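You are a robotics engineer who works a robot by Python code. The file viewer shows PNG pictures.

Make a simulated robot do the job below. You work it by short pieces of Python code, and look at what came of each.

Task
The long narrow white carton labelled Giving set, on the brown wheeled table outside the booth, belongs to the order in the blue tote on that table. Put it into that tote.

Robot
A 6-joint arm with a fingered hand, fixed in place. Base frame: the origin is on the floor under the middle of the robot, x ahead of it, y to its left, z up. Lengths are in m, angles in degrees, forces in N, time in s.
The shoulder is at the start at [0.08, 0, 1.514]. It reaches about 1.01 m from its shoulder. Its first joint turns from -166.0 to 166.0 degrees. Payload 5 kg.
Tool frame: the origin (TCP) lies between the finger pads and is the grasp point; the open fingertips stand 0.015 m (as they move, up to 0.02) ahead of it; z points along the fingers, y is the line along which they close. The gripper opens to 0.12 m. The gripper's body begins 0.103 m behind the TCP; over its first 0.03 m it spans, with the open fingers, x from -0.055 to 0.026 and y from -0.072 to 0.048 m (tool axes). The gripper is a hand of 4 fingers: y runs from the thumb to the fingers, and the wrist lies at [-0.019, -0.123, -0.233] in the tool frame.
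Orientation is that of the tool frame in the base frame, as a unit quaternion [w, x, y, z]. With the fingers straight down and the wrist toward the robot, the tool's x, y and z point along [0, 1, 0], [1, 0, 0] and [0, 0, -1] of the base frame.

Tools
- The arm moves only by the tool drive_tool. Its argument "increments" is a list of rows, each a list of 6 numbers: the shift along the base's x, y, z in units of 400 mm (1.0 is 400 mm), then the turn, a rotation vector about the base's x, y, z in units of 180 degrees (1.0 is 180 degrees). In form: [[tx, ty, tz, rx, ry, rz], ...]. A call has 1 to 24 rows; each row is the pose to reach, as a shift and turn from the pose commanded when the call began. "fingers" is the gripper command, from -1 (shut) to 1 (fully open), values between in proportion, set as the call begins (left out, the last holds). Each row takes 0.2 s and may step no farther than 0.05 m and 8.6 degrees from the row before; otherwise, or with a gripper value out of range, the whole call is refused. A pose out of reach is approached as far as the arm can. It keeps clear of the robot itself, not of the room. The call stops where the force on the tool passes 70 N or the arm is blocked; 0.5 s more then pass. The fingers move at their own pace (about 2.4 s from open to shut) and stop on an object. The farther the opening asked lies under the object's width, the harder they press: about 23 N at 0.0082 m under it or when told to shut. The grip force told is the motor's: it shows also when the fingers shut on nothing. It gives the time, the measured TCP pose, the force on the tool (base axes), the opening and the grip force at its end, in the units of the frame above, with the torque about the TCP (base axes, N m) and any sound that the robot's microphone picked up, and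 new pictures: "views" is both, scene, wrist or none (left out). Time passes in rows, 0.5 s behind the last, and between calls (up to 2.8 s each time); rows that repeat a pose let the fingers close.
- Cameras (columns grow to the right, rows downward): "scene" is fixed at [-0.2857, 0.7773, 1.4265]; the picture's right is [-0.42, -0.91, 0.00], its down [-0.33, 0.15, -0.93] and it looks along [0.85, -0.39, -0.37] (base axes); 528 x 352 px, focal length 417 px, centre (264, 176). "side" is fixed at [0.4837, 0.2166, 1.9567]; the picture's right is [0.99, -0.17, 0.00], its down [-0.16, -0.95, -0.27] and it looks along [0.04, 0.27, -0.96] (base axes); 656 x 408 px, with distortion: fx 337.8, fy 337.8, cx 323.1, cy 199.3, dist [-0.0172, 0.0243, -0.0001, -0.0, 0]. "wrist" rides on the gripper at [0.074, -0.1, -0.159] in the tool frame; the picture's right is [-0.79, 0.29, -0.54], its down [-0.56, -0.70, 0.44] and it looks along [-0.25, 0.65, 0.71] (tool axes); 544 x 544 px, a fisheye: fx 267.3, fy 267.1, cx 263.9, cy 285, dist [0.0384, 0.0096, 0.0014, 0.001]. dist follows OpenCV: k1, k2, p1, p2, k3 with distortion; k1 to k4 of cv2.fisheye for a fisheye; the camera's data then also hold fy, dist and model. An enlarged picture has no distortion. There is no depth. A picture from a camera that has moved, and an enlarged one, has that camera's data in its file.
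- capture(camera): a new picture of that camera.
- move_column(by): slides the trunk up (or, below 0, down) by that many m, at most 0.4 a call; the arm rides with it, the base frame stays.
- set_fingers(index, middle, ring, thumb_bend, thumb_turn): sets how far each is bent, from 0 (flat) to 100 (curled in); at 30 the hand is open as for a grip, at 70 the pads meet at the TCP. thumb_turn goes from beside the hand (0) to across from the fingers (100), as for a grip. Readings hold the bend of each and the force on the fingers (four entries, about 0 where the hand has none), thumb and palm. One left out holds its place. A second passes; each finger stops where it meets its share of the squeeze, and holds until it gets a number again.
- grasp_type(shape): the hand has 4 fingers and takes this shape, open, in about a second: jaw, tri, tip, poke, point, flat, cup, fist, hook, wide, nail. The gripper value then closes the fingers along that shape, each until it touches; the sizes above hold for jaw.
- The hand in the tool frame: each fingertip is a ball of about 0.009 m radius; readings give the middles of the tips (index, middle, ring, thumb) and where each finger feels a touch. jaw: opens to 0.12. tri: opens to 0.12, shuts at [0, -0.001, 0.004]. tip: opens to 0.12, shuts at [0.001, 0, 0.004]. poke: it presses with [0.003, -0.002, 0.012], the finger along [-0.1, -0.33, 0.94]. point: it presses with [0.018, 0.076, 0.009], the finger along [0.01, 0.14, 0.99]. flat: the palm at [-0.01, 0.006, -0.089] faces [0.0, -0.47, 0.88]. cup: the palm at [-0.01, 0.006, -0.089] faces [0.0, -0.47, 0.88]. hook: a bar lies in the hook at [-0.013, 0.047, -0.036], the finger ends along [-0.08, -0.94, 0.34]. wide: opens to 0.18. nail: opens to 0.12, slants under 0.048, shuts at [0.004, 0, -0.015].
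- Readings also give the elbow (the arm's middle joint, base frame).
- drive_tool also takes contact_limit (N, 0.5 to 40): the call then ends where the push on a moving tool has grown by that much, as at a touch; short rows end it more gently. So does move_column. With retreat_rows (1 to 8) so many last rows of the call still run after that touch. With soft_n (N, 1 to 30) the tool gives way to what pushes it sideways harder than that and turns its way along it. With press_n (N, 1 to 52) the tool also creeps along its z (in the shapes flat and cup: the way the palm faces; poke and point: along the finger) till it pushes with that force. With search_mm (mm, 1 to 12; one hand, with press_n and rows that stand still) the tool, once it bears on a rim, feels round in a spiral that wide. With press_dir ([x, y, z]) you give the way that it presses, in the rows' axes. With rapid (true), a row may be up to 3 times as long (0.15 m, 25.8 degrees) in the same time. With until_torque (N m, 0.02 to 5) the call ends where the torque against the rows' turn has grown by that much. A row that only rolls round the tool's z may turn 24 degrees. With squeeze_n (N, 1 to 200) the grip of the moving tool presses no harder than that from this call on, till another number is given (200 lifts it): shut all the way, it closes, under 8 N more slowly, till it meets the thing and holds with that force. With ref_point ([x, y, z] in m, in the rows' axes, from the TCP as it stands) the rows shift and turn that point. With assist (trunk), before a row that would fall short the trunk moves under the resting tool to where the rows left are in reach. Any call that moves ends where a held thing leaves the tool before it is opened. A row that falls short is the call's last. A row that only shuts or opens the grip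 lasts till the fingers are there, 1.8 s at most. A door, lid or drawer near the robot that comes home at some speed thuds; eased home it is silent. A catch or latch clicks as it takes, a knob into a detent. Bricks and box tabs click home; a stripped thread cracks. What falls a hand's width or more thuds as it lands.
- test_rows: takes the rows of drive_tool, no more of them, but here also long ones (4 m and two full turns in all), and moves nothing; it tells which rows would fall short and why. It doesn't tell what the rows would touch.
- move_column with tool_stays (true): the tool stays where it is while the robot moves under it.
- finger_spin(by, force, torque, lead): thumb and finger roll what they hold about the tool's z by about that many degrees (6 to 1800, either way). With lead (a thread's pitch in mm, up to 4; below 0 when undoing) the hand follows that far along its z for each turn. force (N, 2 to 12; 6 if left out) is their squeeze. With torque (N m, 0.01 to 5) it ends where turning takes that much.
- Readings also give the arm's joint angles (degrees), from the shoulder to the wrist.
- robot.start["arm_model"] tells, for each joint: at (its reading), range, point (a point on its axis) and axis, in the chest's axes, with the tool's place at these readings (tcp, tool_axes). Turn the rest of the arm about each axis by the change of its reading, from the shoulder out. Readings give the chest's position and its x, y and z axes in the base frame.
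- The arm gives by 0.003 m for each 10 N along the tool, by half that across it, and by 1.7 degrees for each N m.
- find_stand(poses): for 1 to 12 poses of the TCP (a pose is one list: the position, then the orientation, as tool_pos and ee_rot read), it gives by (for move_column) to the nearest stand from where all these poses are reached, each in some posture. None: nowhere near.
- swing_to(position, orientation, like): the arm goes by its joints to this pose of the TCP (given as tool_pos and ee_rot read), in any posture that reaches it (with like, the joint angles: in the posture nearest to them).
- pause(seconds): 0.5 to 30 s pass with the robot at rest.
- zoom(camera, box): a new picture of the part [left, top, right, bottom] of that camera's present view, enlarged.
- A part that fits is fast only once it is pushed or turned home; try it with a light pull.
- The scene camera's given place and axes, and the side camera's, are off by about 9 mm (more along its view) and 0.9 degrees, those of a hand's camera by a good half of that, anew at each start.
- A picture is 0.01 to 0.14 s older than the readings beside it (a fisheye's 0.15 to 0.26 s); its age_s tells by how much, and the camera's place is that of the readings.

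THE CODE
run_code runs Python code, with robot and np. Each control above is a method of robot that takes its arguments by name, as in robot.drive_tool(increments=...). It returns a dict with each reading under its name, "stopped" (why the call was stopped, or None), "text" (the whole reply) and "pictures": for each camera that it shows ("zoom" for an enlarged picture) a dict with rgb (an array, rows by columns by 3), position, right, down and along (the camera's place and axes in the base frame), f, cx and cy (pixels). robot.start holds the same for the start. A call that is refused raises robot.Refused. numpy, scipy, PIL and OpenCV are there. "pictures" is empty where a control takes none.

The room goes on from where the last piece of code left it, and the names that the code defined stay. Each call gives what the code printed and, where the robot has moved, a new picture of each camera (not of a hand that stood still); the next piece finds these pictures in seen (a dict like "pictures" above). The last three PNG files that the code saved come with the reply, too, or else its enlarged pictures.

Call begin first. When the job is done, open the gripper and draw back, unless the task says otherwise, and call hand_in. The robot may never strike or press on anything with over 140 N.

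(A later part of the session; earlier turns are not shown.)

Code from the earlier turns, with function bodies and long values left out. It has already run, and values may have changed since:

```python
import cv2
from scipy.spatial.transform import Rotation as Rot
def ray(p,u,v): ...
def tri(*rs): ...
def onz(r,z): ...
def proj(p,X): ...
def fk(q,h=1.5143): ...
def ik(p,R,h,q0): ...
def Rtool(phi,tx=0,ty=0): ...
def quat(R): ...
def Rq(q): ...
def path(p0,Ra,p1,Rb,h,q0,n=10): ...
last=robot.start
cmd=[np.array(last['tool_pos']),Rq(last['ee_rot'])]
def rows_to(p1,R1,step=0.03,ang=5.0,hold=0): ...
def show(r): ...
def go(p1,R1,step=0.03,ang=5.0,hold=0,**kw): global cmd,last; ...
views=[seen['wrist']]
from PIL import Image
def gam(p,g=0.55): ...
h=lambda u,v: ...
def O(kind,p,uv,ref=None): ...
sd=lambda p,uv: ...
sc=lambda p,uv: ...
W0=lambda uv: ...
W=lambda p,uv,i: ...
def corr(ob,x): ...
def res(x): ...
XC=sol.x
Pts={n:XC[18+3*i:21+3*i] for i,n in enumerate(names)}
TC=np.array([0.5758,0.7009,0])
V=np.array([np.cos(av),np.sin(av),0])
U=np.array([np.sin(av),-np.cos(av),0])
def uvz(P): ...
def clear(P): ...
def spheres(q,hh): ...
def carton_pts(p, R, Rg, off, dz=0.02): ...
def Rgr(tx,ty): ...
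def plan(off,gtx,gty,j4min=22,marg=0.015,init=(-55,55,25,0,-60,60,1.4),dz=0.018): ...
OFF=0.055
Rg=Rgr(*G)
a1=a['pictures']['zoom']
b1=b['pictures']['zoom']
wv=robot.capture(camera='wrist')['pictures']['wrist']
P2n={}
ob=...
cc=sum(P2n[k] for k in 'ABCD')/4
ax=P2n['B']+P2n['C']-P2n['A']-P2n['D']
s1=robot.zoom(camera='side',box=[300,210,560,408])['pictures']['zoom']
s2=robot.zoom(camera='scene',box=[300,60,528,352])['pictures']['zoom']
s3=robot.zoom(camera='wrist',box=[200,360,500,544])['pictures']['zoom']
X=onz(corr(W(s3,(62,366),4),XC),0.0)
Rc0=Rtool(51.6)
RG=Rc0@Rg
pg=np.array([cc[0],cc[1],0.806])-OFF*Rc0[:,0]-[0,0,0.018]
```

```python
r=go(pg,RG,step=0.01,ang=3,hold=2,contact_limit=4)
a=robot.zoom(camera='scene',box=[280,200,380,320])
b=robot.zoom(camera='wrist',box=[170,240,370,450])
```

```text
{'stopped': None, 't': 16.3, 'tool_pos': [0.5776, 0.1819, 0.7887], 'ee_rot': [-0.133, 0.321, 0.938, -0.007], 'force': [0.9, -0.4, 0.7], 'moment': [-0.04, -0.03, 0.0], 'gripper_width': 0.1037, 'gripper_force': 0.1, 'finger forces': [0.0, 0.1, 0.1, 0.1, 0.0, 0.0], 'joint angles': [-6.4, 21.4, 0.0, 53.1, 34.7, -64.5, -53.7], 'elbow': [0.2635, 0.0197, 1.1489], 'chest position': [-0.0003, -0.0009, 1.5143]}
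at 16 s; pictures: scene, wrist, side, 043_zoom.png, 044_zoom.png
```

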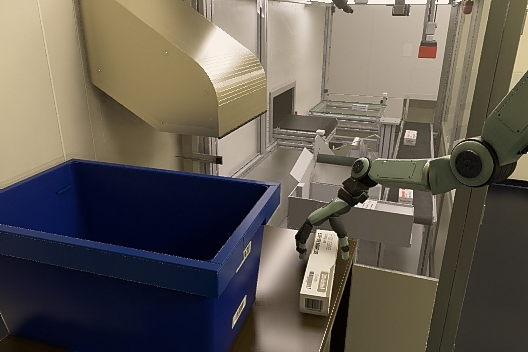

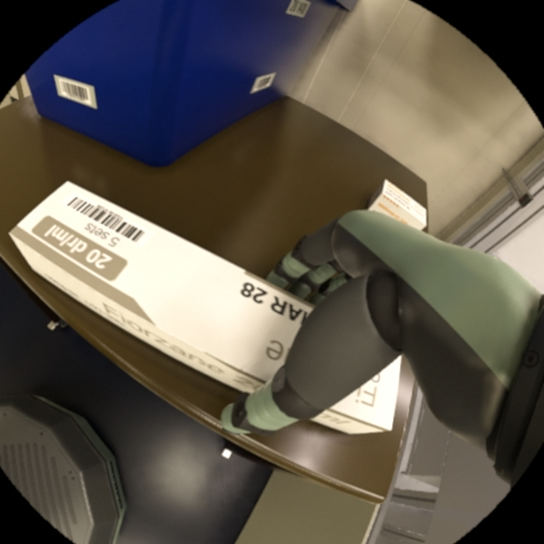

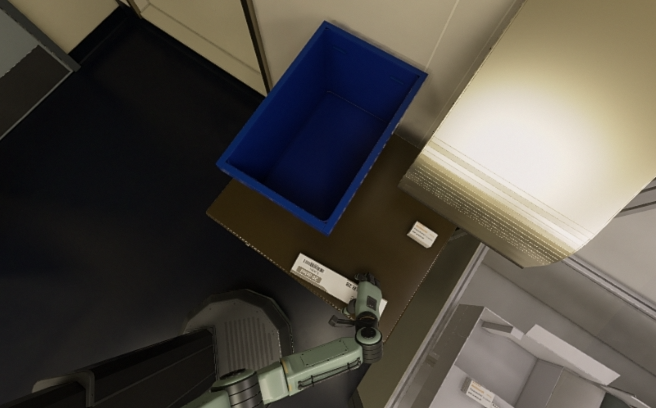

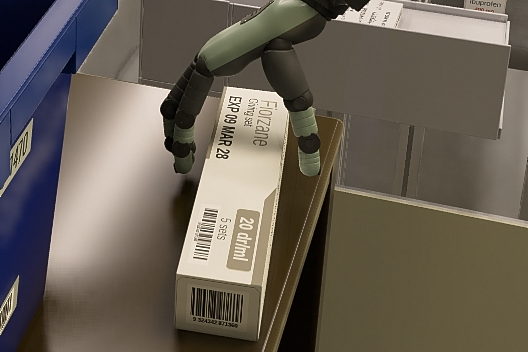

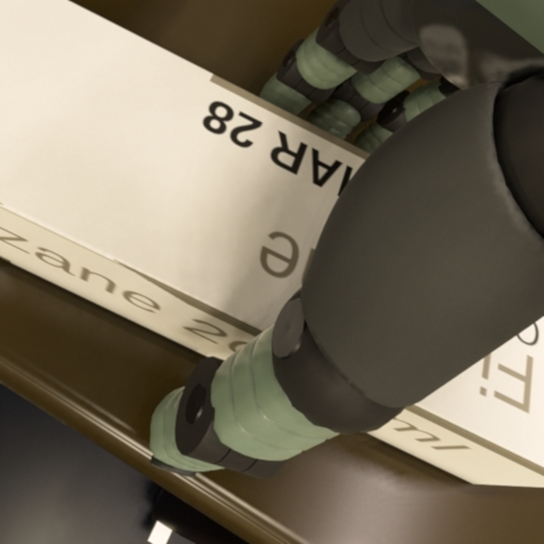

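```python
r=robot.drive_tool(increments=[[0]*6]*6,fingers=-1,squeeze_n=16);last=r;print(r['text'])
a=robot.zoom(camera='scene',box=[280,200,380,320])
b=robot.zoom(camera='wrist',box=[170,240,370,450])
```

```text
t: 19.3
tool_pos: [0.5774, 0.182, 0.7884]
ee_rot: [-0.132, 0.319, 0.938, -0.008]
force: [0.0, -0.5, -0.7]
mean force: [-0.01, 0.04, -0.08]
moment: [0.06, -0.06, 0.06]
gripper_width: 0.0616
gripper_force: 15.9
shape: jaw
bend: [50.0, 50.0, 51.0, 49.0, 99.0]
finger forces: [7.4, 6.3, 2.1, 0.0, 15.5, 0.0]
fingertips: [[0.0079, 0.039, 0.0049], [-0.0146, 0.0393, 0.005], [-0.0352, 0.038, 0.0001], [0.0015, -0.0435, 0.0038]]
touch: [[0.008, 0.0316, 0.0054], [-0.0136, 0.0327, 0.0057], [-0.0344, 0.0307, 0.001], [0.0016, -0.0367, 0.0034]]
joint angles: [-6.4, 21.4, 0.0, 53.0, 34.8, -64.5, -53.9]
elbow: [0.2635, 0.0197, 1.1489]
joints allow a turn about the tool's z of: [120.0, -20.0]
trunk travel left (down, up): [-0.793, 0.047]
chest position: [-0.0002, -0.0009, 1.5143]
chest axes: [[1.0, 0.0, -0.0001], [0.0, 1.0, -0.0001], [0.0001, 0.0001, 1.0]]
at 19 s; pictures: scene, wrist, side, 047_zoom.png, 048_zoom.png
```

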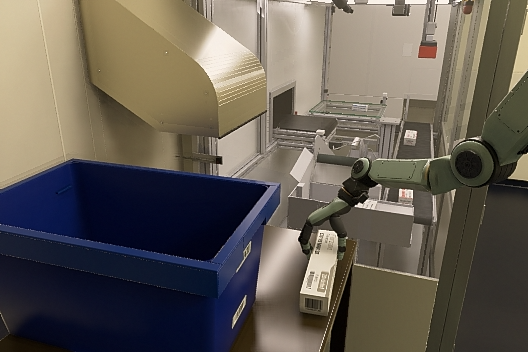

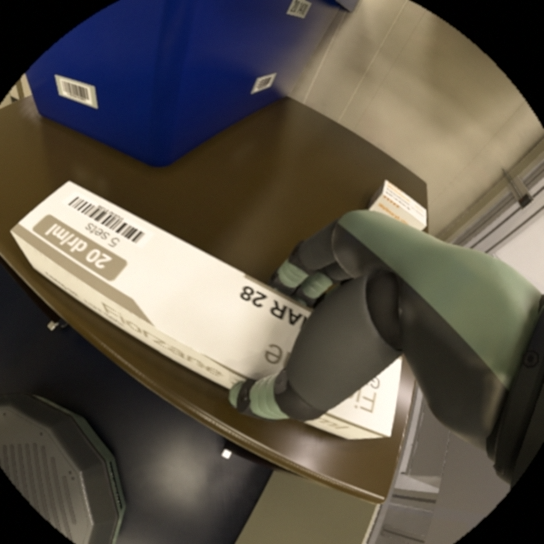

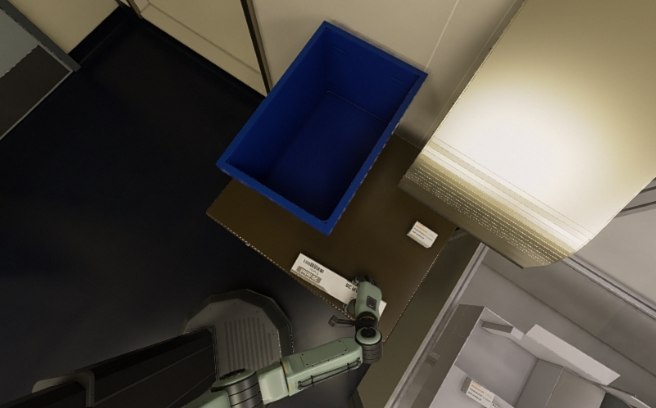

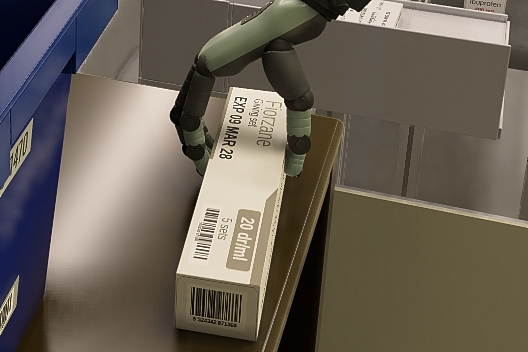

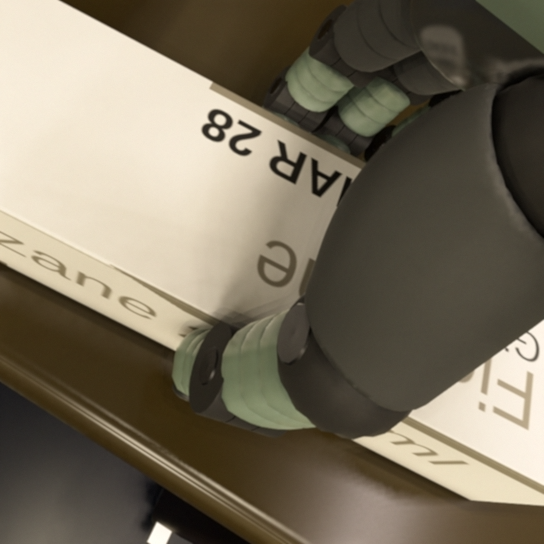

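```python
r=go(pg+[0,0,0.03],RG,step=0.005,hold=4)
r=robot.pause(seconds=2);print(r['text'])
a=robot.zoom(camera='scene',box=[280,190,380,320])
```

```text
{'stopped': None, 't': 21.6, 'tool_pos': [0.5783, 0.1816, 0.8196], 'ee_rot': [-0.131, 0.321, 0.938, -0.008], 'force': [0.4, 0.5, -3.1], 'moment': [-0.06, -0.08, -0.02], 'gripper_width': 0.0611, 'gripper_force': 15.7, 'finger forces': [6.9, 6.0, 2.7, 0.0, 15.4, 0.0], 'joint angles': [-6.5, 19.3, 0.0, 61.7, 33.0, -69.7, -49.8], 'elbow': [0.2485, 0.0189, 1.1408], 'chest position': [-0.0, -0.0009, 1.5143]}
t: 23.6
tool_pos: [0.5784, 0.1816, 0.8196]
ee_rot: [-0.131, 0.321, 0.938, -0.008]
force: [0.2, -0.1, -2.2]
mean force: [-0.01, -0.1, -2.25]
moment: [-0.03, -0.09, 0.02]
gripper_width: 0.0611
gripper_force: 15.8
shape: jaw
bend: [50.0, 50.0, 51.0, 48.0, 100.0]
finger forces: [6.8, 6.0, 2.6, 0.0, 15.4, 0.0]
fingertips: [[0.0072, 0.0385, 0.0048], [-0.0144, 0.0378, 0.0054], [-0.0352, 0.038, 0.0001], [0.0, -0.0441, 0.0038]]
touch: [[0.0082, 0.0316, 0.0051], [-0.0137, 0.0322, 0.0057], [-0.0359, 0.0314, 0.0002], [0.0001, -0.0367, 0.0031]]
joint angles: [-6.5, 19.3, 0.0, 61.7, 33.0, -69.7, -49.8]
elbow: [0.2485, 0.0189, 1.1408]
trunk travel left (down, up): [-0.793, 0.047]
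chest position: [-0.0, -0.0009, 1.5143]
chest axes: [[1.0, 0.0, -0.0002], [0.0, 1.0, -0.0001], [0.0002, 0.0001, 1.0]]
at 24 s; pictures: scene, wrist, side, 052_zoom.png
```

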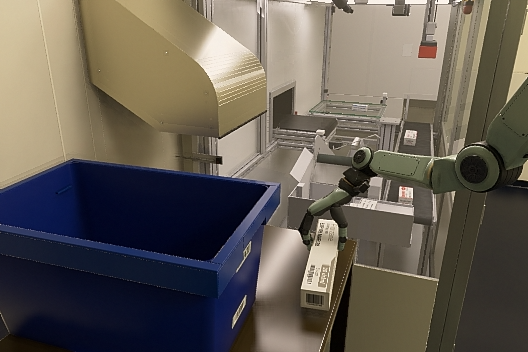

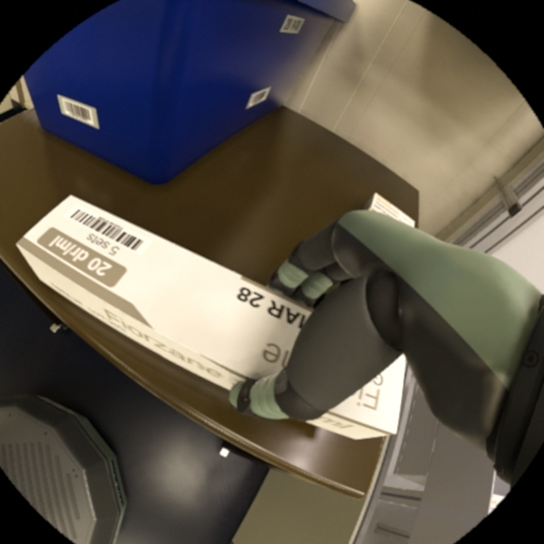

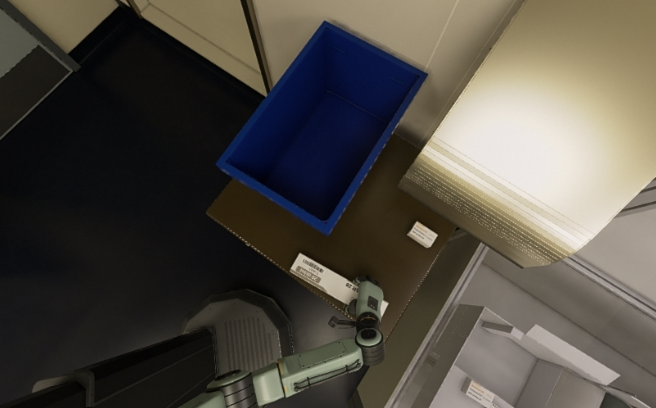

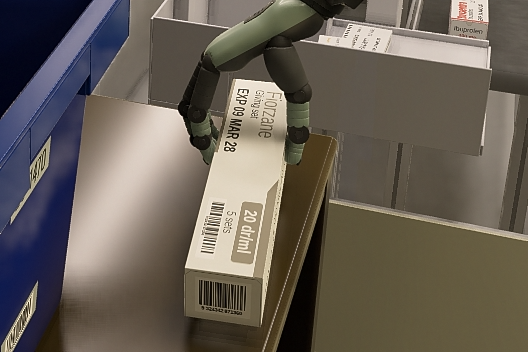

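```python
wa=seen['wrist']
r=robot.drive_tool(increments=[[0]*6]*3,fingers=-1,squeeze_n=21)
r=go(pg+[0,0,0.06],RG,step=0.008,hold=3)
wb=robot.capture(camera='wrist')['pictures']['wrist']
r=robot.pause(seconds=4);last=r;print(r['text'])
wc=robot.capture(camera='wrist')['pictures']['wrist']
def track(w0,w1,box=(30,200,150,290)):
    g0=cv2.cvtColor(w0['rgb'],cv2.COLOR_RGB2GRAY).astype(np.float32);g1=cv2.cvtColor(w1['rgb'],cv2.COLOR_RGB2GRAY).astype(np.float32)
    t=g0[215:245,75:135];m=cv2.matchTemplate(g1[170:320,30:200],t,cv2.TM_CCOEFF_NORMED)
    _,mx,_,loc=cv2.minMaxLoc(m);return (loc[0]+30-75,loc[1]+170-215),round(mx,2)
print(track(wa,wb),track(wa,wc))
a=robot.zoom(camera='scene',box=[280,170,380,320])
```

```text
{'stopped': None, 't': 25.9, 'tool_pos': [0.5777, 0.1808, 0.8481], 'ee_rot': [-0.131, 0.321, 0.938, -0.008], 'force': [0.2, 0.3, -2.6], 'moment': [-0.08, -0.08, 0.0], 'gripper_width': 0.0612, 'gripper_force': 20.5, 'finger forces': [9.1, 7.5, 3.3, 0.0, 19.6, 0.0], 'joint angles': [-6.3, 18.1, 0.0, 68.7, 32.0, -74.7, -46.6], 'elbow': [0.2423, 0.019, 1.1395], 'chest position': [0.0001, -0.0008, 1.5143]}
t: 29.9
tool_pos: [0.5777, 0.1808, 0.8482]
ee_rot: [-0.131, 0.321, 0.938, -0.008]
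force: [-0.2, 0.1, -1.3]
mean force: [-0.07, -0.03, -2.02]
moment: [-0.05, -0.11, -0.01]
gripper_width: 0.0612
gripper_force: 20.6
shape: jaw
bend: [51.0, 51.0, 51.0, 49.0, 100.0]
finger forces: [9.5, 7.0, 3.1, 0.0, 19.5, 0.1]
fingertips: [[0.0075, 0.0382, 0.0051], [-0.0143, 0.0382, 0.0045], [-0.0347, 0.0383, 0.0], [0.0008, -0.0441, 0.004]]
touch: [[0.0067, 0.0321, 0.0051], [-0.0134, 0.0312, 0.0048], [-0.0349, 0.0303, 0.0008], [0.0007, -0.0374, 0.0034]]
joint angles: [-6.3, 18.1, 0.0, 68.7, 32.0, -74.7, -46.6]
elbow: [0.2423, 0.019, 1.1395]
trunk travel left (down, up): [-0.793, 0.047]
chest position: [-0.0, -0.0009, 1.5143]
chest axes: [[1.0, 0.0, -0.0002], [0.0, 1.0, -0.0001], [0.0002, 0.0001, 1.0]]
((-1, 3), 0.98) ((1, 1), 0.97)
at 30 s; pictures: scene, wrist, side, 059_zoom.png
```

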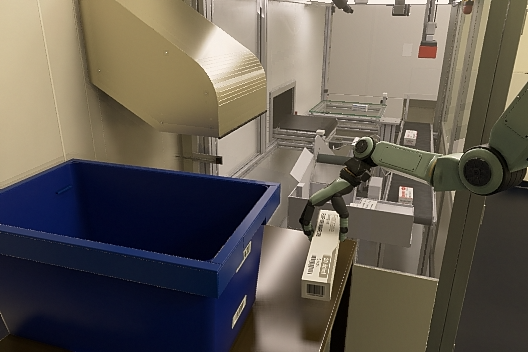

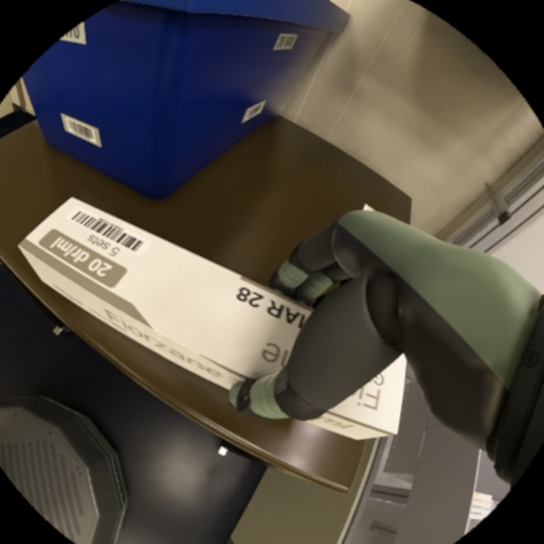

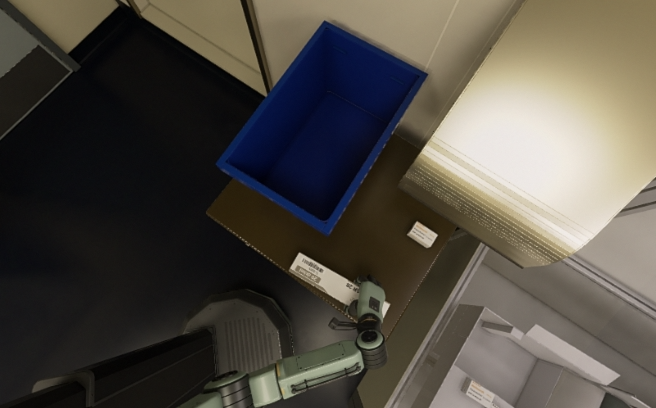

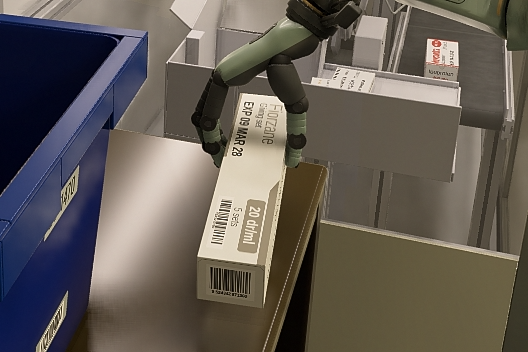

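```python
a1=a['pictures']['zoom'];wv=seen['wrist'];views.append(wv)
A_,e1=tri(corr(sc(a1,(197,256)),XC),corr(W(wv,(71,197),5),XC));D_,e2=tri(corr(sc(a1,(265,265)),XC),corr(W(wv,(17,245),5),XC))
print(A_,e1,D_,e2)
pt=np.array(last['tool_pos']);m=(A_+D_)/2-pt
print('far end top rel TCP',m,'along',m@Rc0[:,0],'pitch',np.degrees(np.arcsin((0.018-m[2])/0.219)))
qf,hf,pf,Rf=plan(OFF,6,19,init=(-53,60,22,-10,-77,97,1.36))
qf,hf,pf,Rf=plan(OFF,6,19,j4min=26,marg=0.02,init=(-53,60,26,-10,-77,97,1.36))
print(pf,Rf)
```

```text
[0.4256 0.3436 0.8463] [0.0009, 0.0009] [0.383  0.2908 0.8478] [0.0011, 0.0011]
far end top rel TCP [-0.1734  0.1364 -0.0012] along 0.22060296239377095 pitch 5.018629730080426
off 0.055 g 6,19 ok True viol -0.0000 drop 0.032 low 0.000 h 1.410 q [-52.  55.   0.  22.  -8. -63.  71.] tcp uvz [ 0.028 -0.115  0.835] axis az 81 pitch 8 roll -19
off 0.055 g 6,19 ok True viol -0.0000 drop 0.038 low 0.000 h 1.401 q [-54.  54.   0.  26. -12. -74. 100.] tcp uvz [ 0.032 -0.119  0.843] axis az 54 pitch 10 roll -20
[0.5201 0.5912 0.8429] [[ 0.6686  0.7017 -0.2461]
 [ 0.7306 -0.5581  0.3934]
 [ 0.1387 -0.4428 -0.8858]]
at 30 s; pictures: none, as the robot has not moved
```

```python
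Rg=Rgr(6,19)
def B(u,v,z): return TC+u*U+v*V+np.array([0,0,z])
def housing(P):
    u,v,z=uvz(P).T
    return np.linalg.norm(np.c_[np.maximum(0.27-u,0),np.maximum(-0.105-v,0),np.maximum(1.11-z,0)],axis=1)
def chk(p0,Ra,p1,Rb,h0,h1,q0,n=5,cl=True):
    q=q0;rv=Rot.from_matrix(Rb@Ra.T).as_rotvec()
    for s in np.linspace(0,1,n+1)[1:]:
        hh=h0+(h1-h0)*s
        q,e=ik(p0+(p1-p0)*s,Rot.from_rotvec(rv*s).as_matrix()@Ra,hh,q)
        P,rad,p,R=spheres(q,hh);c=carton_pts(p,R,Rg,OFF,0.018)
        print(round(s,2),q.round(0),round(e,4),'tote arm %.3f carton %.3f'%((clear(P)-rad).min(),clear(c).min()) if cl else '','lowest %.3f'%c[:,2].min(),'housing %.3f'%min((housing(P)-rad).min(),housing(c).min()))
    print();return q
R1=Rtool(51.6)@Rgr(0,17)
Rmid=Rtool(10)@Rgr(0,17)
Rtop=Rtool(-38)@Rgr(10,17)
WP=[(cmd[0],cmd[1],1.514),(B(0.33,-0.39,1.16),R1,1.514),(B(0.10,-0.30,1.17),Rmid,1.514),(B(0.03,-0.12,1.17),Rtop,1.514),(B(0.032,-0.119,1.04),Rf,1.514),(B(0.032,-0.119,0.927),Rf,1.401),(pf,Rf,1.401)]
q=np.array(last['joint angles'])
for i in range(len(WP)-1):
    q=chk(WP[i][0],WP[i][1],WP[i+1][0],WP[i+1][1],WP[i][2],WP[i+1][2],q,cl=i>0)
```

```text
0.2 [ -6.  17.   0.  81.  32. -83. -41.] 0.0  lowest 0.859 housing 0.232
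0.4 [ -6.  17.   0.  90.  33. -91. -36.] 0.0  lowest 0.923 housing 0.217
0.6 [ -6.  18.   0.  98.  35. -99. -30.] 0.0  lowest 0.987 housing 0.202
0.8 [  -5.   21.    0.  105.   37. -106.  -24.] 0.0  lowest 1.051 housing 0.198
1.0 [  -5.   25.    0.  110.   40. -112.  -18.] 0.0  lowest 1.115 housing 0.200

0.2 [ -11.   21.    0.  117.   33. -109.   -7.] 0.0 tote arm 0.080 carton 0.070 lowest 1.117 housing 0.186
0.4 [ -20.   19.    0.  123.   24. -106.    4.] 0.0 tote arm 0.061 carton 0.071 lowest 1.119 housing 0.170
0.6 [ -29.   17.    0.  126.   12. -104.   15.] 0.0 tote arm 0.056 carton 0.065 lowest 1.121 housing 0.162
0.8 [ -39.   17.    0.  126.    0. -103.   27.] 0.0 tote arm 0.062 carton 0.079 lowest 1.123 housing 0.164
1.0 [ -49.   19.    0.  124.  -12. -104.   38.] 0.0 tote arm 0.083 carton 0.080 lowest 1.125 housing 0.177

0.2 [ -53.   23.    0.  116.  -18. -104.   48.] 0.0 tote arm 0.090 carton 0.085 lowest 1.129 housing 0.160
0.4 [ -56.   29.    0.  107.  -23. -104.   58.] 0.0 tote arm 0.090 carton 0.083 lowest 1.131 housing 0.148
0.6 [ -58.   35.    0.   97.  -27. -105.   69.] 0.0 tote arm 0.093 carton 0.082 lowest 1.132 housing 0.143
0.8 [ -60.   41.    0.   84.  -29. -105.   80.] 0.0 tote arm 0.099 carton 0.083 lowest 1.130 housing 0.145
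1.0 [ -61.   49.    0.   69.  -30. -104.   92.] 0.0 tote arm 0.108 carton 0.093 lowest 1.126 housing 0.153

0.2 [ -59.   49.    0.   66.  -26. -102.   93.] 0.0 tote arm 0.088 carton 0.072 lowest 1.092 housing 0.151
0.4 [ -58.   49.    0.   63.  -22. -100.   94.] 0.0 tote arm 0.073 carton 0.054 lowest 1.059 housing 0.149
0.6 [-57.  49.   0.  59. -19. -98.  95.] 0.0 tote arm 0.058 carton 0.043 lowest 1.025 housing 0.148
0.8 [-56.  50.   0.  54. -15. -95.  96.] 0.0 tote arm 0.046 carton 0.038 lowest 0.992 housing 0.145
1.0 [-54.  51.   0.  47. -11. -92.  96.] 0.0 tote arm 0.042 carton 0.036 lowest 0.959 housing 0.140

0.2 [-54.  51.   0.  47. -11. -92.  96.] 0.0 tote arm 0.040 carton 0.034 lowest 0.937 housing 0.140
0.4 [-54.  51.   0.  47. -11. -92.  96.] 0.0 tote arm 0.035 carton 0.031 lowest 0.914 housing 0.143
0.6 [-54.  51.   0.  47. -11. -92.  96.] 0.0 tote arm 0.033 carton 0.029 lowest 0.891 housing 0.149
0.8 [-54.  51.   0.  47. -11. -92.  96.] 0.0 tote arm 0.030 carton 0.027 lowest 0.869 housing 0.157
1.0 [-54.  51.   0.  47. -11. -92.  96.] 0.0 tote arm 0.028 carton 0.024 lowest 0.846 housing 0.167

0.2 [-54.  51.   0.  45. -11. -89.  97.] 0.0 tote arm 0.027 carton 0.022 lowest 0.829 housing 0.175
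0.4 [-54.  51.   0.  41. -11. -86.  98.] 0.0 tote arm 0.025 carton 0.020 lowest 0.812 housing 0.185
0.6 [-54.  52.   0.  37. -11. -83.  98.] 0.0 tote arm 0.023 carton 0.019 lowest 0.796 housing 0.193
0.8 [-54.  53.   0.  33. -12. -79.  99.] 0.0 tote arm 0.022 carton 0.017 lowest 0.779 housing 0.193
1.0 [-54.  54.   0.  26. -12. -74. 100.] 0.0 tote arm 0.020 carton 0.015 lowest 0.762 housing 0.193
at 30 s; pictures: none, as the robot has not moved
```

```python
t=robot.test_rows(increments=rows_to(WP[1][0],WP[1][1],step=0.016));print(t['text'])
if 'would fall short' not in t['text']:
    r=go(WP[1][0],WP[1][1],step=0.016,hold=2)
    print(track(wa,robot.capture(camera='wrist')['pictures']['wrist']))
```

```text
every row is in reach
fingertips at the last pose, as now bent (base frame): [[0.579, 0.225, 1.158], [0.595, 0.212, 1.153], [0.611, 0.199, 1.15], [0.533, 0.157, 1.157]]
{'stopped': None, 't': 34.5, 'tool_pos': [0.5612, 0.1881, 1.1608], 'ee_rot': [-0.142, 0.328, 0.933, 0.048], 'force': [-1.2, 0.2, -3.1], 'moment': [-0.07, -0.11, 0.0], 'gripper_width': 0.0609, 'gripper_force': 20.9, 'finger forces': [9.0, 7.3, 3.4, 0.0, 19.9, 0.0], 'joint angles': [-4.7, 25.3, 0.0, 110.3, 40.2, -112.2, -17.3], 'elbow': [0.2897, 0.0191, 1.1618], 'chest position': [-0.0, -0.0007, 1.5143]}
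((1, 6), 0.93)
at 35 s; pictures: scene, wrist, side
```

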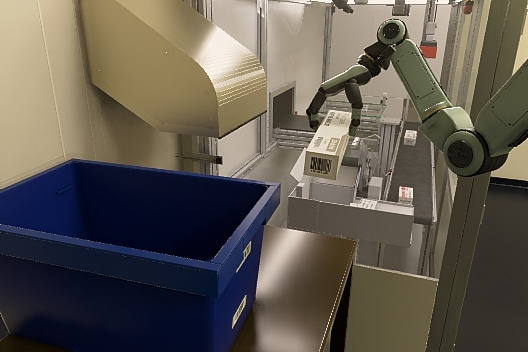

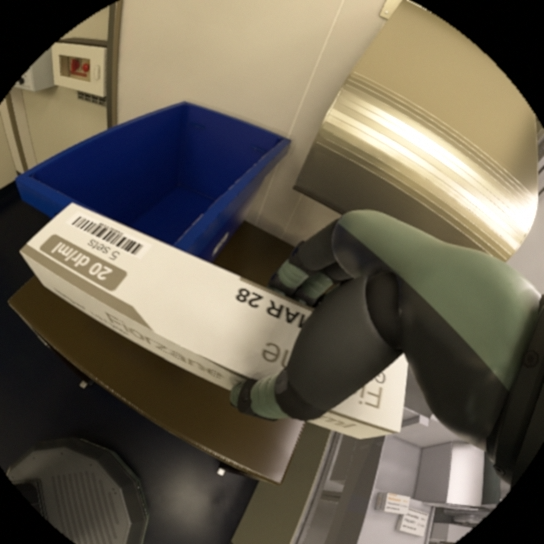

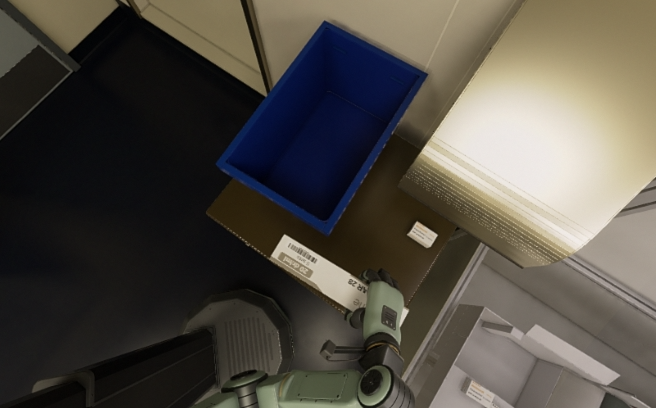

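```python
p2=B(0.10,-0.30,1.185)
t=robot.test_rows(increments=rows_to(p2,Rmid,step=0.014,ang=2.5));print(t['text'])
if 'would fall short' not in t['text']:
    r=go(p2,Rmid,step=0.014,ang=2.5,hold=2)
    print(track(wa,robot.capture(camera='wrist')['pictures']['wrist']))
```

```text
every row is in reach
fingertips at the last pose, as now bent (base frame): [[0.486, 0.425, 1.183], [0.49, 0.405, 1.178], [0.493, 0.384, 1.175], [0.407, 0.404, 1.182]]
{'stopped': None, 't': 38.8, 'tool_pos': [0.4508, 0.4109, 1.1864], 'ee_rot': [-0.113, 0.635, 0.758, 0.096], 'force': [0.4, 0.0, -2.0], 'moment': [-0.09, -0.05, 0.0], 'gripper_width': 0.061, 'gripper_force': 20.7, 'finger forces': [9.0, 6.5, 3.9, 0.0, 19.7, 0.1], 'joint angles': [-49.0, 20.3, 0.0, 125.0, -11.9, -106.1, 37.3], 'elbow': [0.1982, 0.1339, 1.1473], 'chest position': [0.0003, -0.001, 1.5143]}
((1, 7), 0.9)
at 39 s; pictures: scene, wrist, side
```

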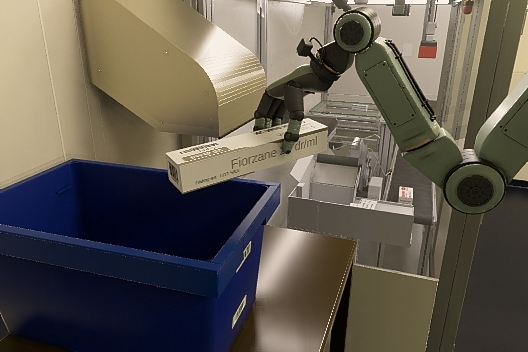

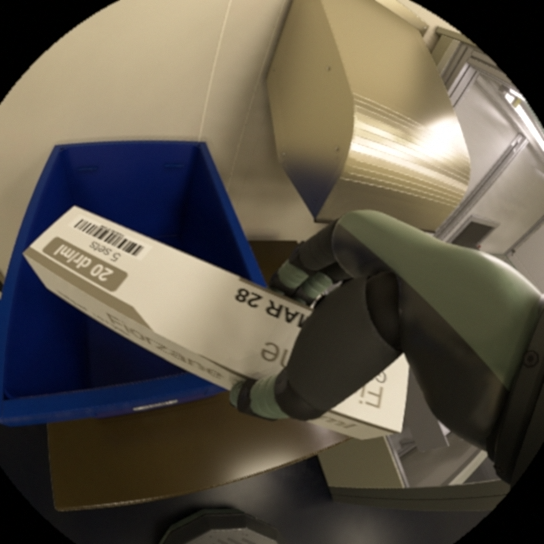

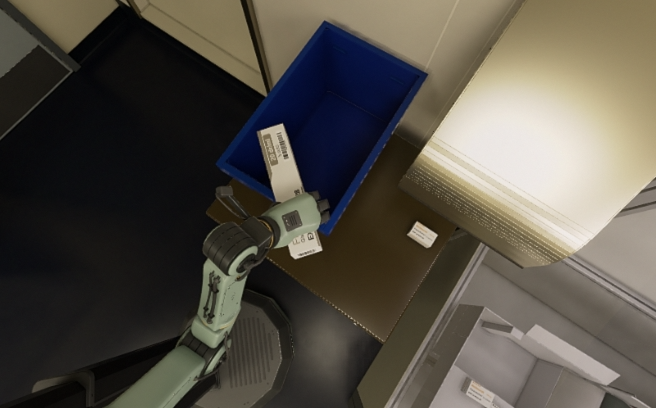

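```python
p3=B(0.03,-0.115,1.175)
t=robot.test_rows(increments=rows_to(p3,Rtop,step=0.012,ang=2.5));print(t['text'])
if 'would fall short' not in t['text']:
    r=go(p3,Rtop,step=0.012,ang=2.5,hold=3)
    print(track(wa,robot.capture(camera='wrist')['pictures']['wrist']))
a=robot.zoom(camera='scene',box=[80,40,340,220]);b=robot.zoom(camera='side',box=[220,70,420,250])
```

```text
every row is in reach
fingertips at the last pose, as now bent (base frame): [[0.556, 0.58, 1.167], [0.544, 0.564, 1.162], [0.53, 0.547, 1.159], [0.486, 0.621, 1.179]]
{'stopped': None, 't': 43.2, 'tool_pos': [0.5206, 0.595, 1.1759], 'ee_rot': [-0.144, 0.88, 0.442, 0.095], 'force': [0.3, -0.4, -1.5], 'moment': [-0.07, 0.05, -0.03], 'gripper_width': 0.0606, 'gripper_force': 20.9, 'finger forces': [9.4, 6.7, 3.3, 0.1, 19.3, 0.1], 'joint angles': [-60.7, 50.3, 0.0, 68.1, -29.9, -103.7, 91.8], 'elbow': [0.2463, 0.2975, 1.2854], 'chest position': [-0.0001, -0.0008, 1.5143]}
((1, 9), 0.9)
at 43 s; pictures: scene, wrist, side, 072_zoom.png, 073_zoom.png
```

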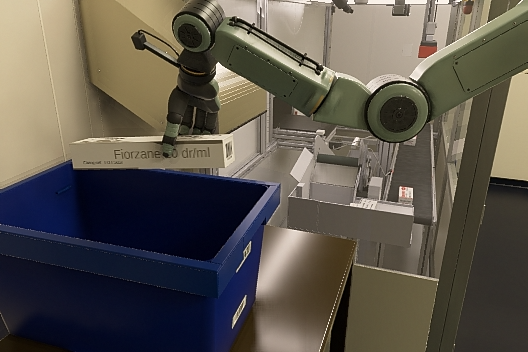

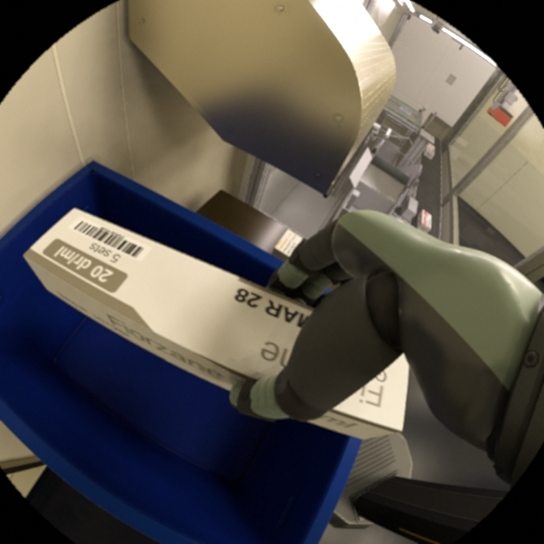

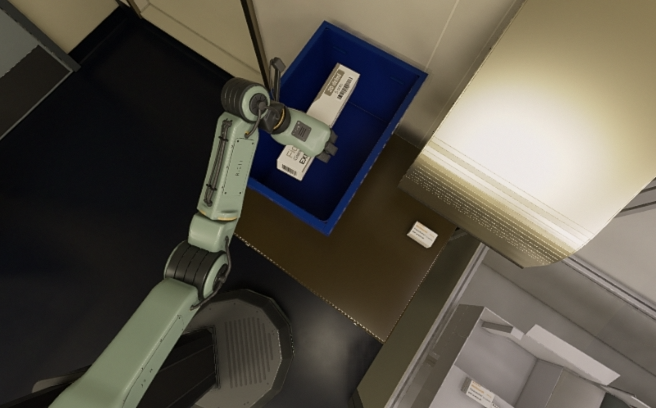

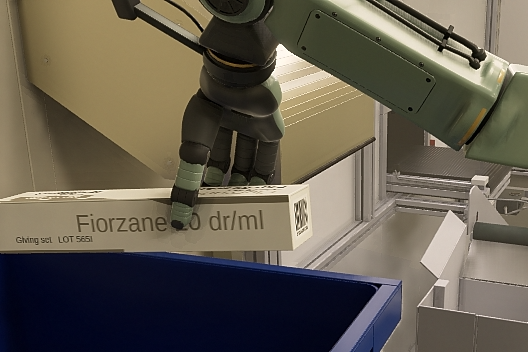

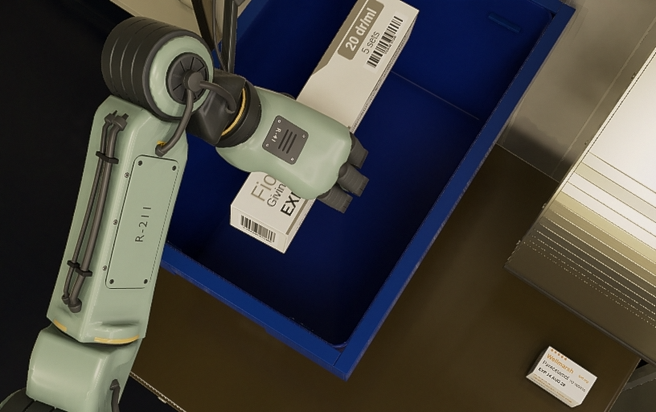

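```python
a1=a['pictures']['zoom'];b1=b['pictures']['zoom'];wv=seen['wrist'];views.append(wv)
pt=np.array(last['tool_pos']);Rt=Rq(last['ee_rot'])
got={'C':tri(corr(sc(a1,(289,194)),XC),corr(sd(b1,(231,206)),XC),corr(W(wv,(403,431),6),XC)),
'B':tri(corr(sc(a1,(309,184)),XC),corr(sd(b1,(288,235)),XC)),
'D':tri(corr(sc(seen['scene'],(70,145)),XC),corr(W(wv,(23,256),6),XC),corr(sd(seen['side'],(338,64)),XC)),
'A':tri(corr(W(wv,(75,208),6),XC),corr(sd(b1,(419,11)),XC))}
L={k:Rt.T@(v[0]-pt) for k,v in got.items()}
for k in got: print(k,got[k],uvz(got[k][0]),L[k])
d=L['A']+L['D']-L['B']-L['C'];gty=np.degrees(np.arctan2(d[2],d[0]));print('pitch in grip',gty,'yaw',np.degrees(np.arctan2(d[1],d[0])))
print(uvz(carton_pts(pt,Rt,Rgr(6,gty),OFF,0.018)))
qf,hf,pf,Rf=plan(OFF,6,gty,j4min=26,marg=0.02,init=(-54,54,26,-12,-74,100,1.40))
```

```text
C (array([0.4263, 0.5278, 1.2076]), [0.001, 0.001, 0.001]) [[ 0.004  -0.2287  1.2076]] [-0.0969 -0.0432 -0.0563]
B (array([0.48  , 0.4875, 1.2006]), [0.0001, 0.0001]) [[ 0.0709 -0.223   1.2006]] [-0.0974  0.0242 -0.0612]
D (array([0.6223, 0.7902, 1.1757]), [0.0007, 0.0029, 0.0021]) [[-0.0248  0.0976  1.1757]] [ 0.2067 -0.0288  0.0701]
A (array([0.6751, 0.749 , 1.1715]), [0.0011, 0.0011]) [[0.0419 0.102  1.1715]] [0.2056 0.0378 0.0623]
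pitch in grip 22.39245719178681 yaw 2.6383736419111177
[[ 0.0056 -0.2251  1.2061]
 [ 0.0024 -0.2301  1.1545]
 [ 0.0752 -0.2192  1.2012]
 [ 0.072  -0.2242  1.1495]
 [-0.024   0.1003  1.1764]
 [-0.0273  0.0952  1.1247]
 [ 0.0455  0.1061  1.1715]
 [ 0.0423  0.1011  1.1198]]
off 0.055 g 6,22.39245719178681 ok True viol -0.0000 drop 0.039 low 0.000 h 1.426 q [-54.  52.   0.  26. -13. -69. 103.] tcp uvz [ 0.032 -0.119  0.844] axis az 54 pitch 10 roll -20
at 43 s; pictures: none, as the robot has not moved
```

```python
OFF=0.051;Rg=Rgr(6,22.5)
qf,hf,pf,Rf=plan(OFF,6,22.5,j4min=26,marg=0.02,init=(-54,54,26,-12,-74,100,1.42))
p4=pf.copy();p4[2]=1.04
q=chk(cmd[0],cmd[1],p4,Rf,1.514,1.514,np.array(last['joint angles']),n=4)
t=robot.test_rows(increments=rows_to(p4,Rf,step=0.01,ang=2));print(t['text'])
if 'would fall short' not in t['text']:
    r=go(p4,Rf,step=0.01,ang=2,hold=2,contact_limit=5)
    print(track(wa,robot.capture(camera='wrist')['pictures']['wrist']))
```

```text
off 0.051 g 6,22.5 ok True viol -0.0000 drop 0.040 low 0.000 h 1.417 q [-54.  53.   0.  26. -13. -70. 102.] tcp uvz [ 0.032 -0.115  0.845] axis az 54 pitch 11 roll -20
0.25 [ -59.   49.    0.   65.  -25. -101.   94.] 0.0 tote arm 0.086 carton 0.074 lowest 1.078 housing 0.150
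0.5 [-58.  49.   0.  61. -21. -98.  96.] 0.0 tote arm 0.069 carton 0.050 lowest 1.037 housing 0.148
0.75 [-56.  49.   0.  56. -16. -95.  97.] 0.0 tote arm 0.048 carton 0.040 lowest 0.997 housing 0.147
1.0 [-54.  49.   0.  50. -12. -91.  98.] 0.0 tote arm 0.042 carton 0.036 lowest 0.957 housing 0.140

every row is in reach
fingertips at the last pose, as now bent (base frame): [[0.553, 0.579, 1.021], [0.539, 0.564, 1.017], [0.525, 0.546, 1.017], [0.491, 0.619, 1.057]]
{'stopped': None, 't': 49.1, 'tool_pos': [0.5221, 0.5933, 1.0395], 'ee_rot': [-0.245, 0.883, 0.401, -0.009], 'force': [-0.4, 0.0, -1.9], 'moment': [-0.1, 0.05, -0.01], 'gripper_width': 0.0606, 'gripper_force': 20.9, 'finger forces': [9.5, 7.1, 3.4, 0.1, 19.3, 0.0], 'joint angles': [-54.5, 49.0, 0.0, 50.5, -11.8, -90.6, 98.1], 'elbow': [0.2705, 0.2719, 1.2772], 'chest position': [-0.0, -0.0004, 1.5143]}
((1, 9), 0.87)
at 49 s; pictures: scene, wrist, side
```

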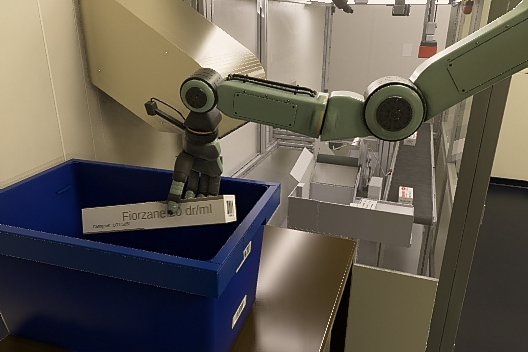

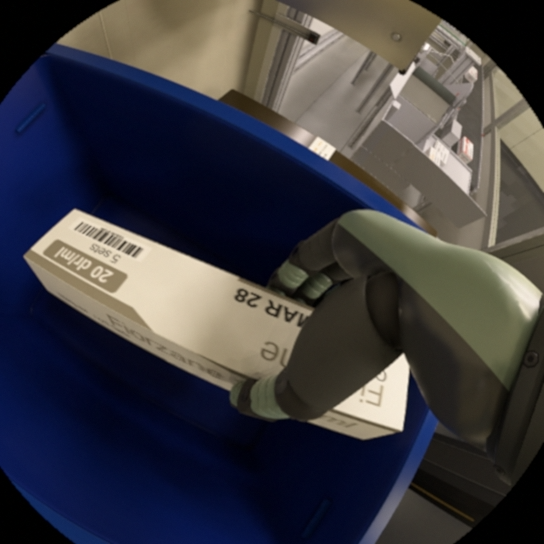

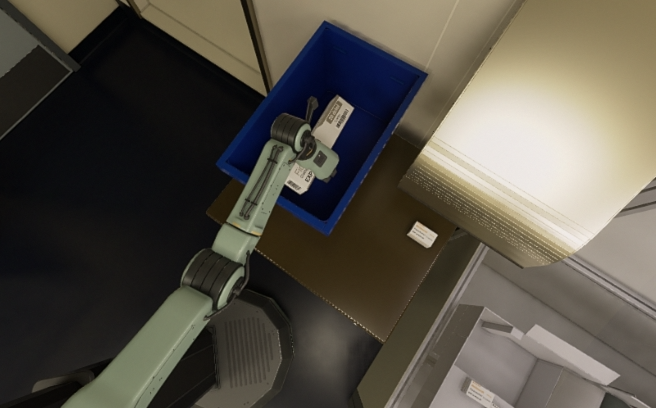

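```python
r=robot.move_column(by=-0.10,contact_limit=4);last=r;print(r['text'])
cmd=[cmd[0]+np.array([0,0,r['chest position'][2]-1.5143]),cmd[1]];print(cmd[0])
a=robot.zoom(camera='scene',box=[130,110,370,290])
```

```text
t: 55.9
tool_pos: [0.5232, 0.594, 0.9383]
ee_rot: [-0.245, 0.883, 0.401, -0.009]
force: [-0.4, -0.8, -1.7]
moment: [-0.05, 0.04, 0.02]
gripper_width: 0.0606
gripper_force: 20.9
shape: jaw
bend: [51.0, 51.0, 51.0, 49.0, 100.0]
finger forces: [9.5, 7.0, 3.4, 0.0, 19.2, 0.0]
fingertips: [[0.0075, 0.0382, 0.0051], [-0.0138, 0.0373, 0.0053], [-0.0358, 0.0386, -0.0005], [0.0002, -0.0445, 0.0044]]
touch: [[0.0071, 0.0325, 0.0054], [-0.0138, 0.0312, 0.0052], [-0.0358, 0.0308, 0.0007], [0.0007, -0.037, 0.0029]]
joint angles: [-54.5, 49.0, 0.0, 50.1, -11.8, -90.2, 98.1]
elbow: [0.2738, 0.2712, 1.1788]
trunk travel left (down, up): [-0.693, 0.147]
chest position: [-0.0004, -0.0002, 1.4157]
chest axes: [[1.0, 0.0, -0.0002], [0.0, 1.0, -0.0005], [0.0002, 0.0005, 1.0]]
[0.523  0.5934 0.9414]
at 56 s; pictures: scene, wrist, side, 080_zoom.png
```

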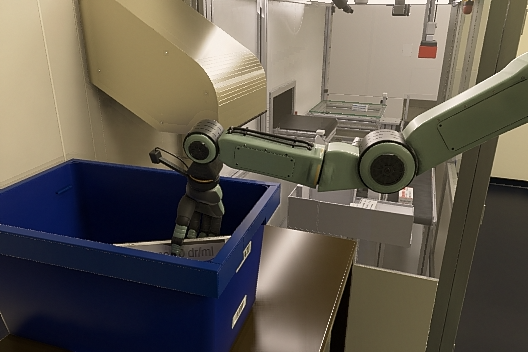

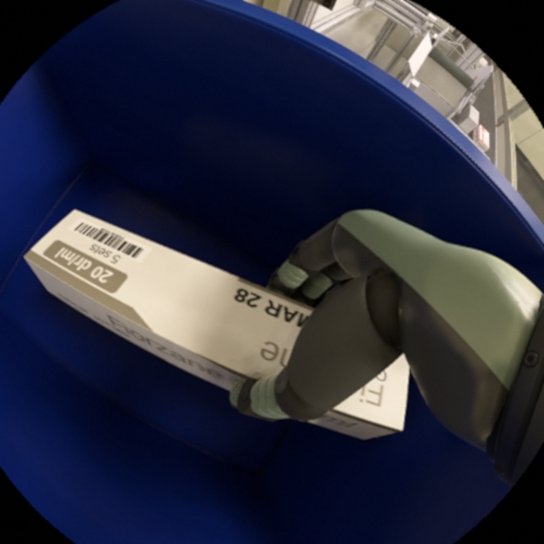

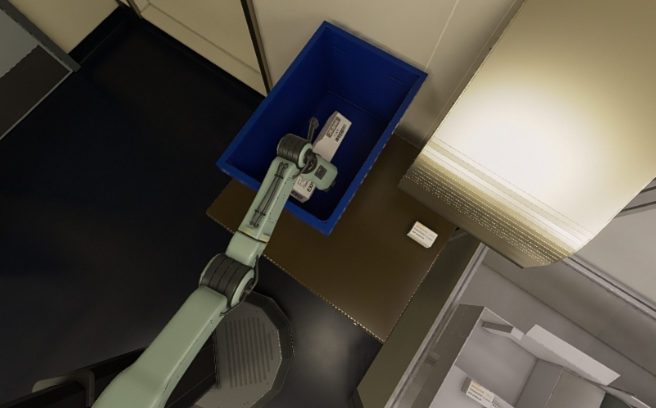

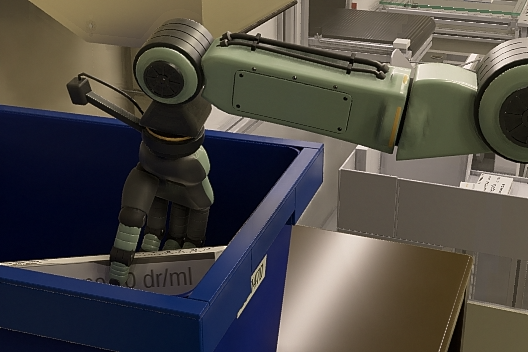

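```python
cmd[0][2]=0.939
hh=last['chest position'][2]
p5=pf.copy();p5[2]=0.87
q=chk(cmd[0],cmd[1],np.r_[pf[:2],0.835],Rf,hh,hh,np.array(last['joint angles']),n=6)
print(robot.test_rows(increments=rows_to(np.r_[pf[:2],0.835],Rf,step=0.01,ang=2))['text'])
r=go(p5,Rf,step=0.007,hold=2,contact_limit=3)
P,rad,p,R=spheres(np.array(r['joint angles']),r['chest position'][2]);print('arm gap',(clear(P)-rad)[:30].min())
a=robot.zoom(camera='scene',box=[160,140,320,260])
```

```text
0.17 [-54.  49.   0.  47. -12. -87.  98.] 0.0 tote arm 0.028 carton 0.023 lowest 0.839 housing 0.170
0.33 [-54.  49.   0.  44. -12. -84.  99.] 0.0 tote arm 0.026 carton 0.021 lowest 0.822 housing 0.180
0.5 [-54.  50.   0.  40. -12. -81. 100.] 0.0 tote arm 0.024 carton 0.020 lowest 0.804 housing 0.190
0.67 [-54.  50.   0.  36. -12. -78. 101.] 0.0 tote arm 0.023 carton 0.018 lowest 0.787 housing 0.196
0.83 [-54.  52.   0.  30. -12. -73. 102.] 0.0 tote arm 0.021 carton 0.016 lowest 0.770 housing 0.196
1.0 [-54.  55.   0.  20. -13. -67. 103.] 0.0 tote arm 0.016 carton 0.014 lowest 0.752 housing 0.197

every row is in reach
fingertips at the last pose, as now bent (base frame): [[0.553, 0.58, 0.816], [0.539, 0.565, 0.812], [0.525, 0.547, 0.812], [0.49, 0.62, 0.851]]
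{'stopped': None, 't': 59.2, 'tool_pos': [0.5222, 0.5947, 0.871], 'ee_rot': [-0.245, 0.883, 0.401, -0.009], 'force': [-0.3, 0.3, -1.7], 'moment': [-0.12, 0.02, 0.03], 'gripper_width': 0.0606, 'gripper_force': 20.6, 'finger forces': [9.6, 7.1, 3.6, 0.0, 19.3, 0.1], 'joint angles': [-54.6, 50.4, 0.0, 36.0, -12.1, -77.8, 100.9], 'elbow': [0.2771, 0.2753, 1.1846], 'chest position': [-0.0005, -0.0004, 1.4157]}
arm gap 0.03531660330783214
at 59 s; pictures: scene, wrist, side, 084_zoom.png
```

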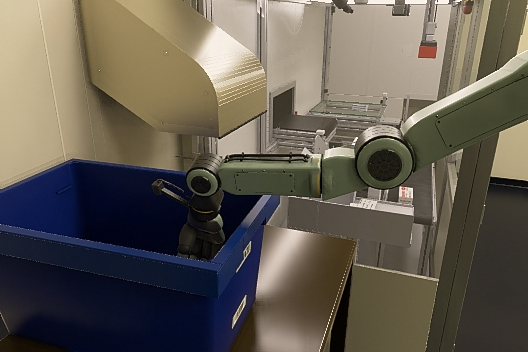

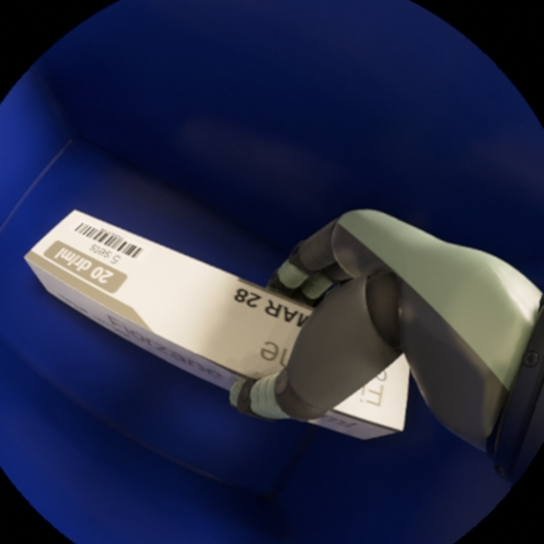

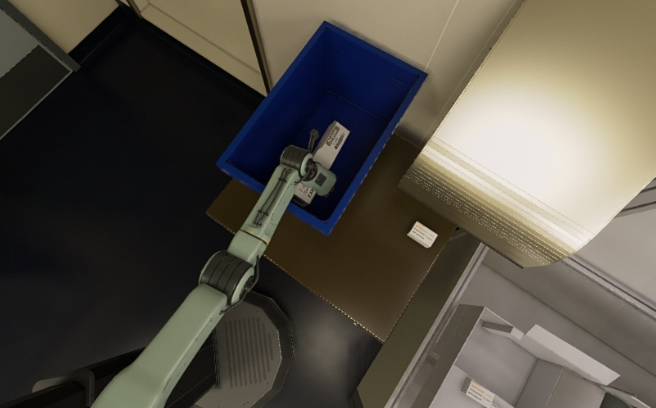

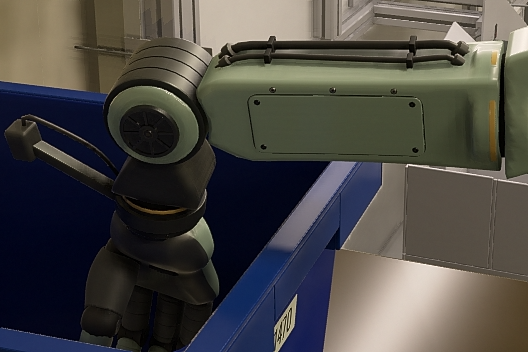

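```python
def gap(r):
    P,rad,p,R=spheres(np.array(r['joint angles']),r['chest position'][2]);return round((clear(P)-rad)[:30].min(),4)
for z in (0.855,0.847,0.840):
    p6=pf.copy();p6[2]=z
    r=go(p6,Rf,step=0.004,hold=4,contact_limit=2.5)
    print('mean',r.get('mean force'),'gap',gap(r),track(wa,robot.capture(camera='wrist')['pictures']['wrist']))
    if r['stopped']: break
a=robot.zoom(camera='scene',box=[160,140,320,260])
```

```text
{'stopped': None, 't': 61.0, 'tool_pos': [0.5235, 0.5938, 0.8573], 'ee_rot': [-0.245, 0.883, 0.401, -0.009], 'force': [0.2, 0.1, -1.9], 'moment': [-0.1, 0.05, 0.01], 'gripper_width': 0.0606, 'gripper_force': 21.1, 'finger forces': [9.6, 7.2, 3.5, 0.0, 19.3, 0.0], 'joint angles': [-54.5, 51.1, 0.0, 32.5, -12.2, -75.0, 101.4], 'elbow': [0.2776, 0.2784, 1.1891], 'chest position': [0.0009, 0.0, 1.4139]}
mean [0.31, -0.15, -2.26] gap 0.0257 ((1, 10), 0.86)
{'stopped': None, 't': 62.6, 'tool_pos': [0.5228, 0.594, 0.8465], 'ee_rot': [-0.245, 0.883, 0.401, -0.009], 'force': [-0.8, 0.1, -1.0], 'moment': [-0.1, 0.04, -0.04], 'gripper_width': 0.0608, 'gripper_force': 20.9, 'finger forces': [9.5, 7.6, 3.5, 0.0, 19.9, 0.1], 'joint angles': [-54.5, 52.1, 0.0, 28.9, -12.4, -72.5, 102.0], 'elbow': [0.2799, 0.2814, 1.1941], 'chest position': [0.0009, 0.0, 1.4139]}
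mean [0.36, -0.02, -2.06] gap 0.0205 ((1, 11), 0.86)
{'stopped': None, 't': 64.1, 'tool_pos': [0.5226, 0.5938, 0.8403], 'ee_rot': [-0.245, 0.882, 0.402, -0.008], 'force': [-0.8, 0.1, -1.0], 'moment': [0.03, -0.01, 0.04], 'gripper_width': 0.0608, 'gripper_force': 21.0, 'finger forces': [10.1, 7.7, 3.4, 0.0, 20.7, 0.0], 'joint angles': [-54.6, 53.0, 0.0, 25.7, -12.6, -70.1, 102.6], 'elbow': [0.2789, 0.2853, 1.1979], 'chest position': [0.0008, -0.0001, 1.4139]}
mean [-0.05, -0.02, -1.78] gap 0.016 ((0, 9), 0.89)
at 64 s; pictures: scene, wrist, side, 092_zoom.png
```

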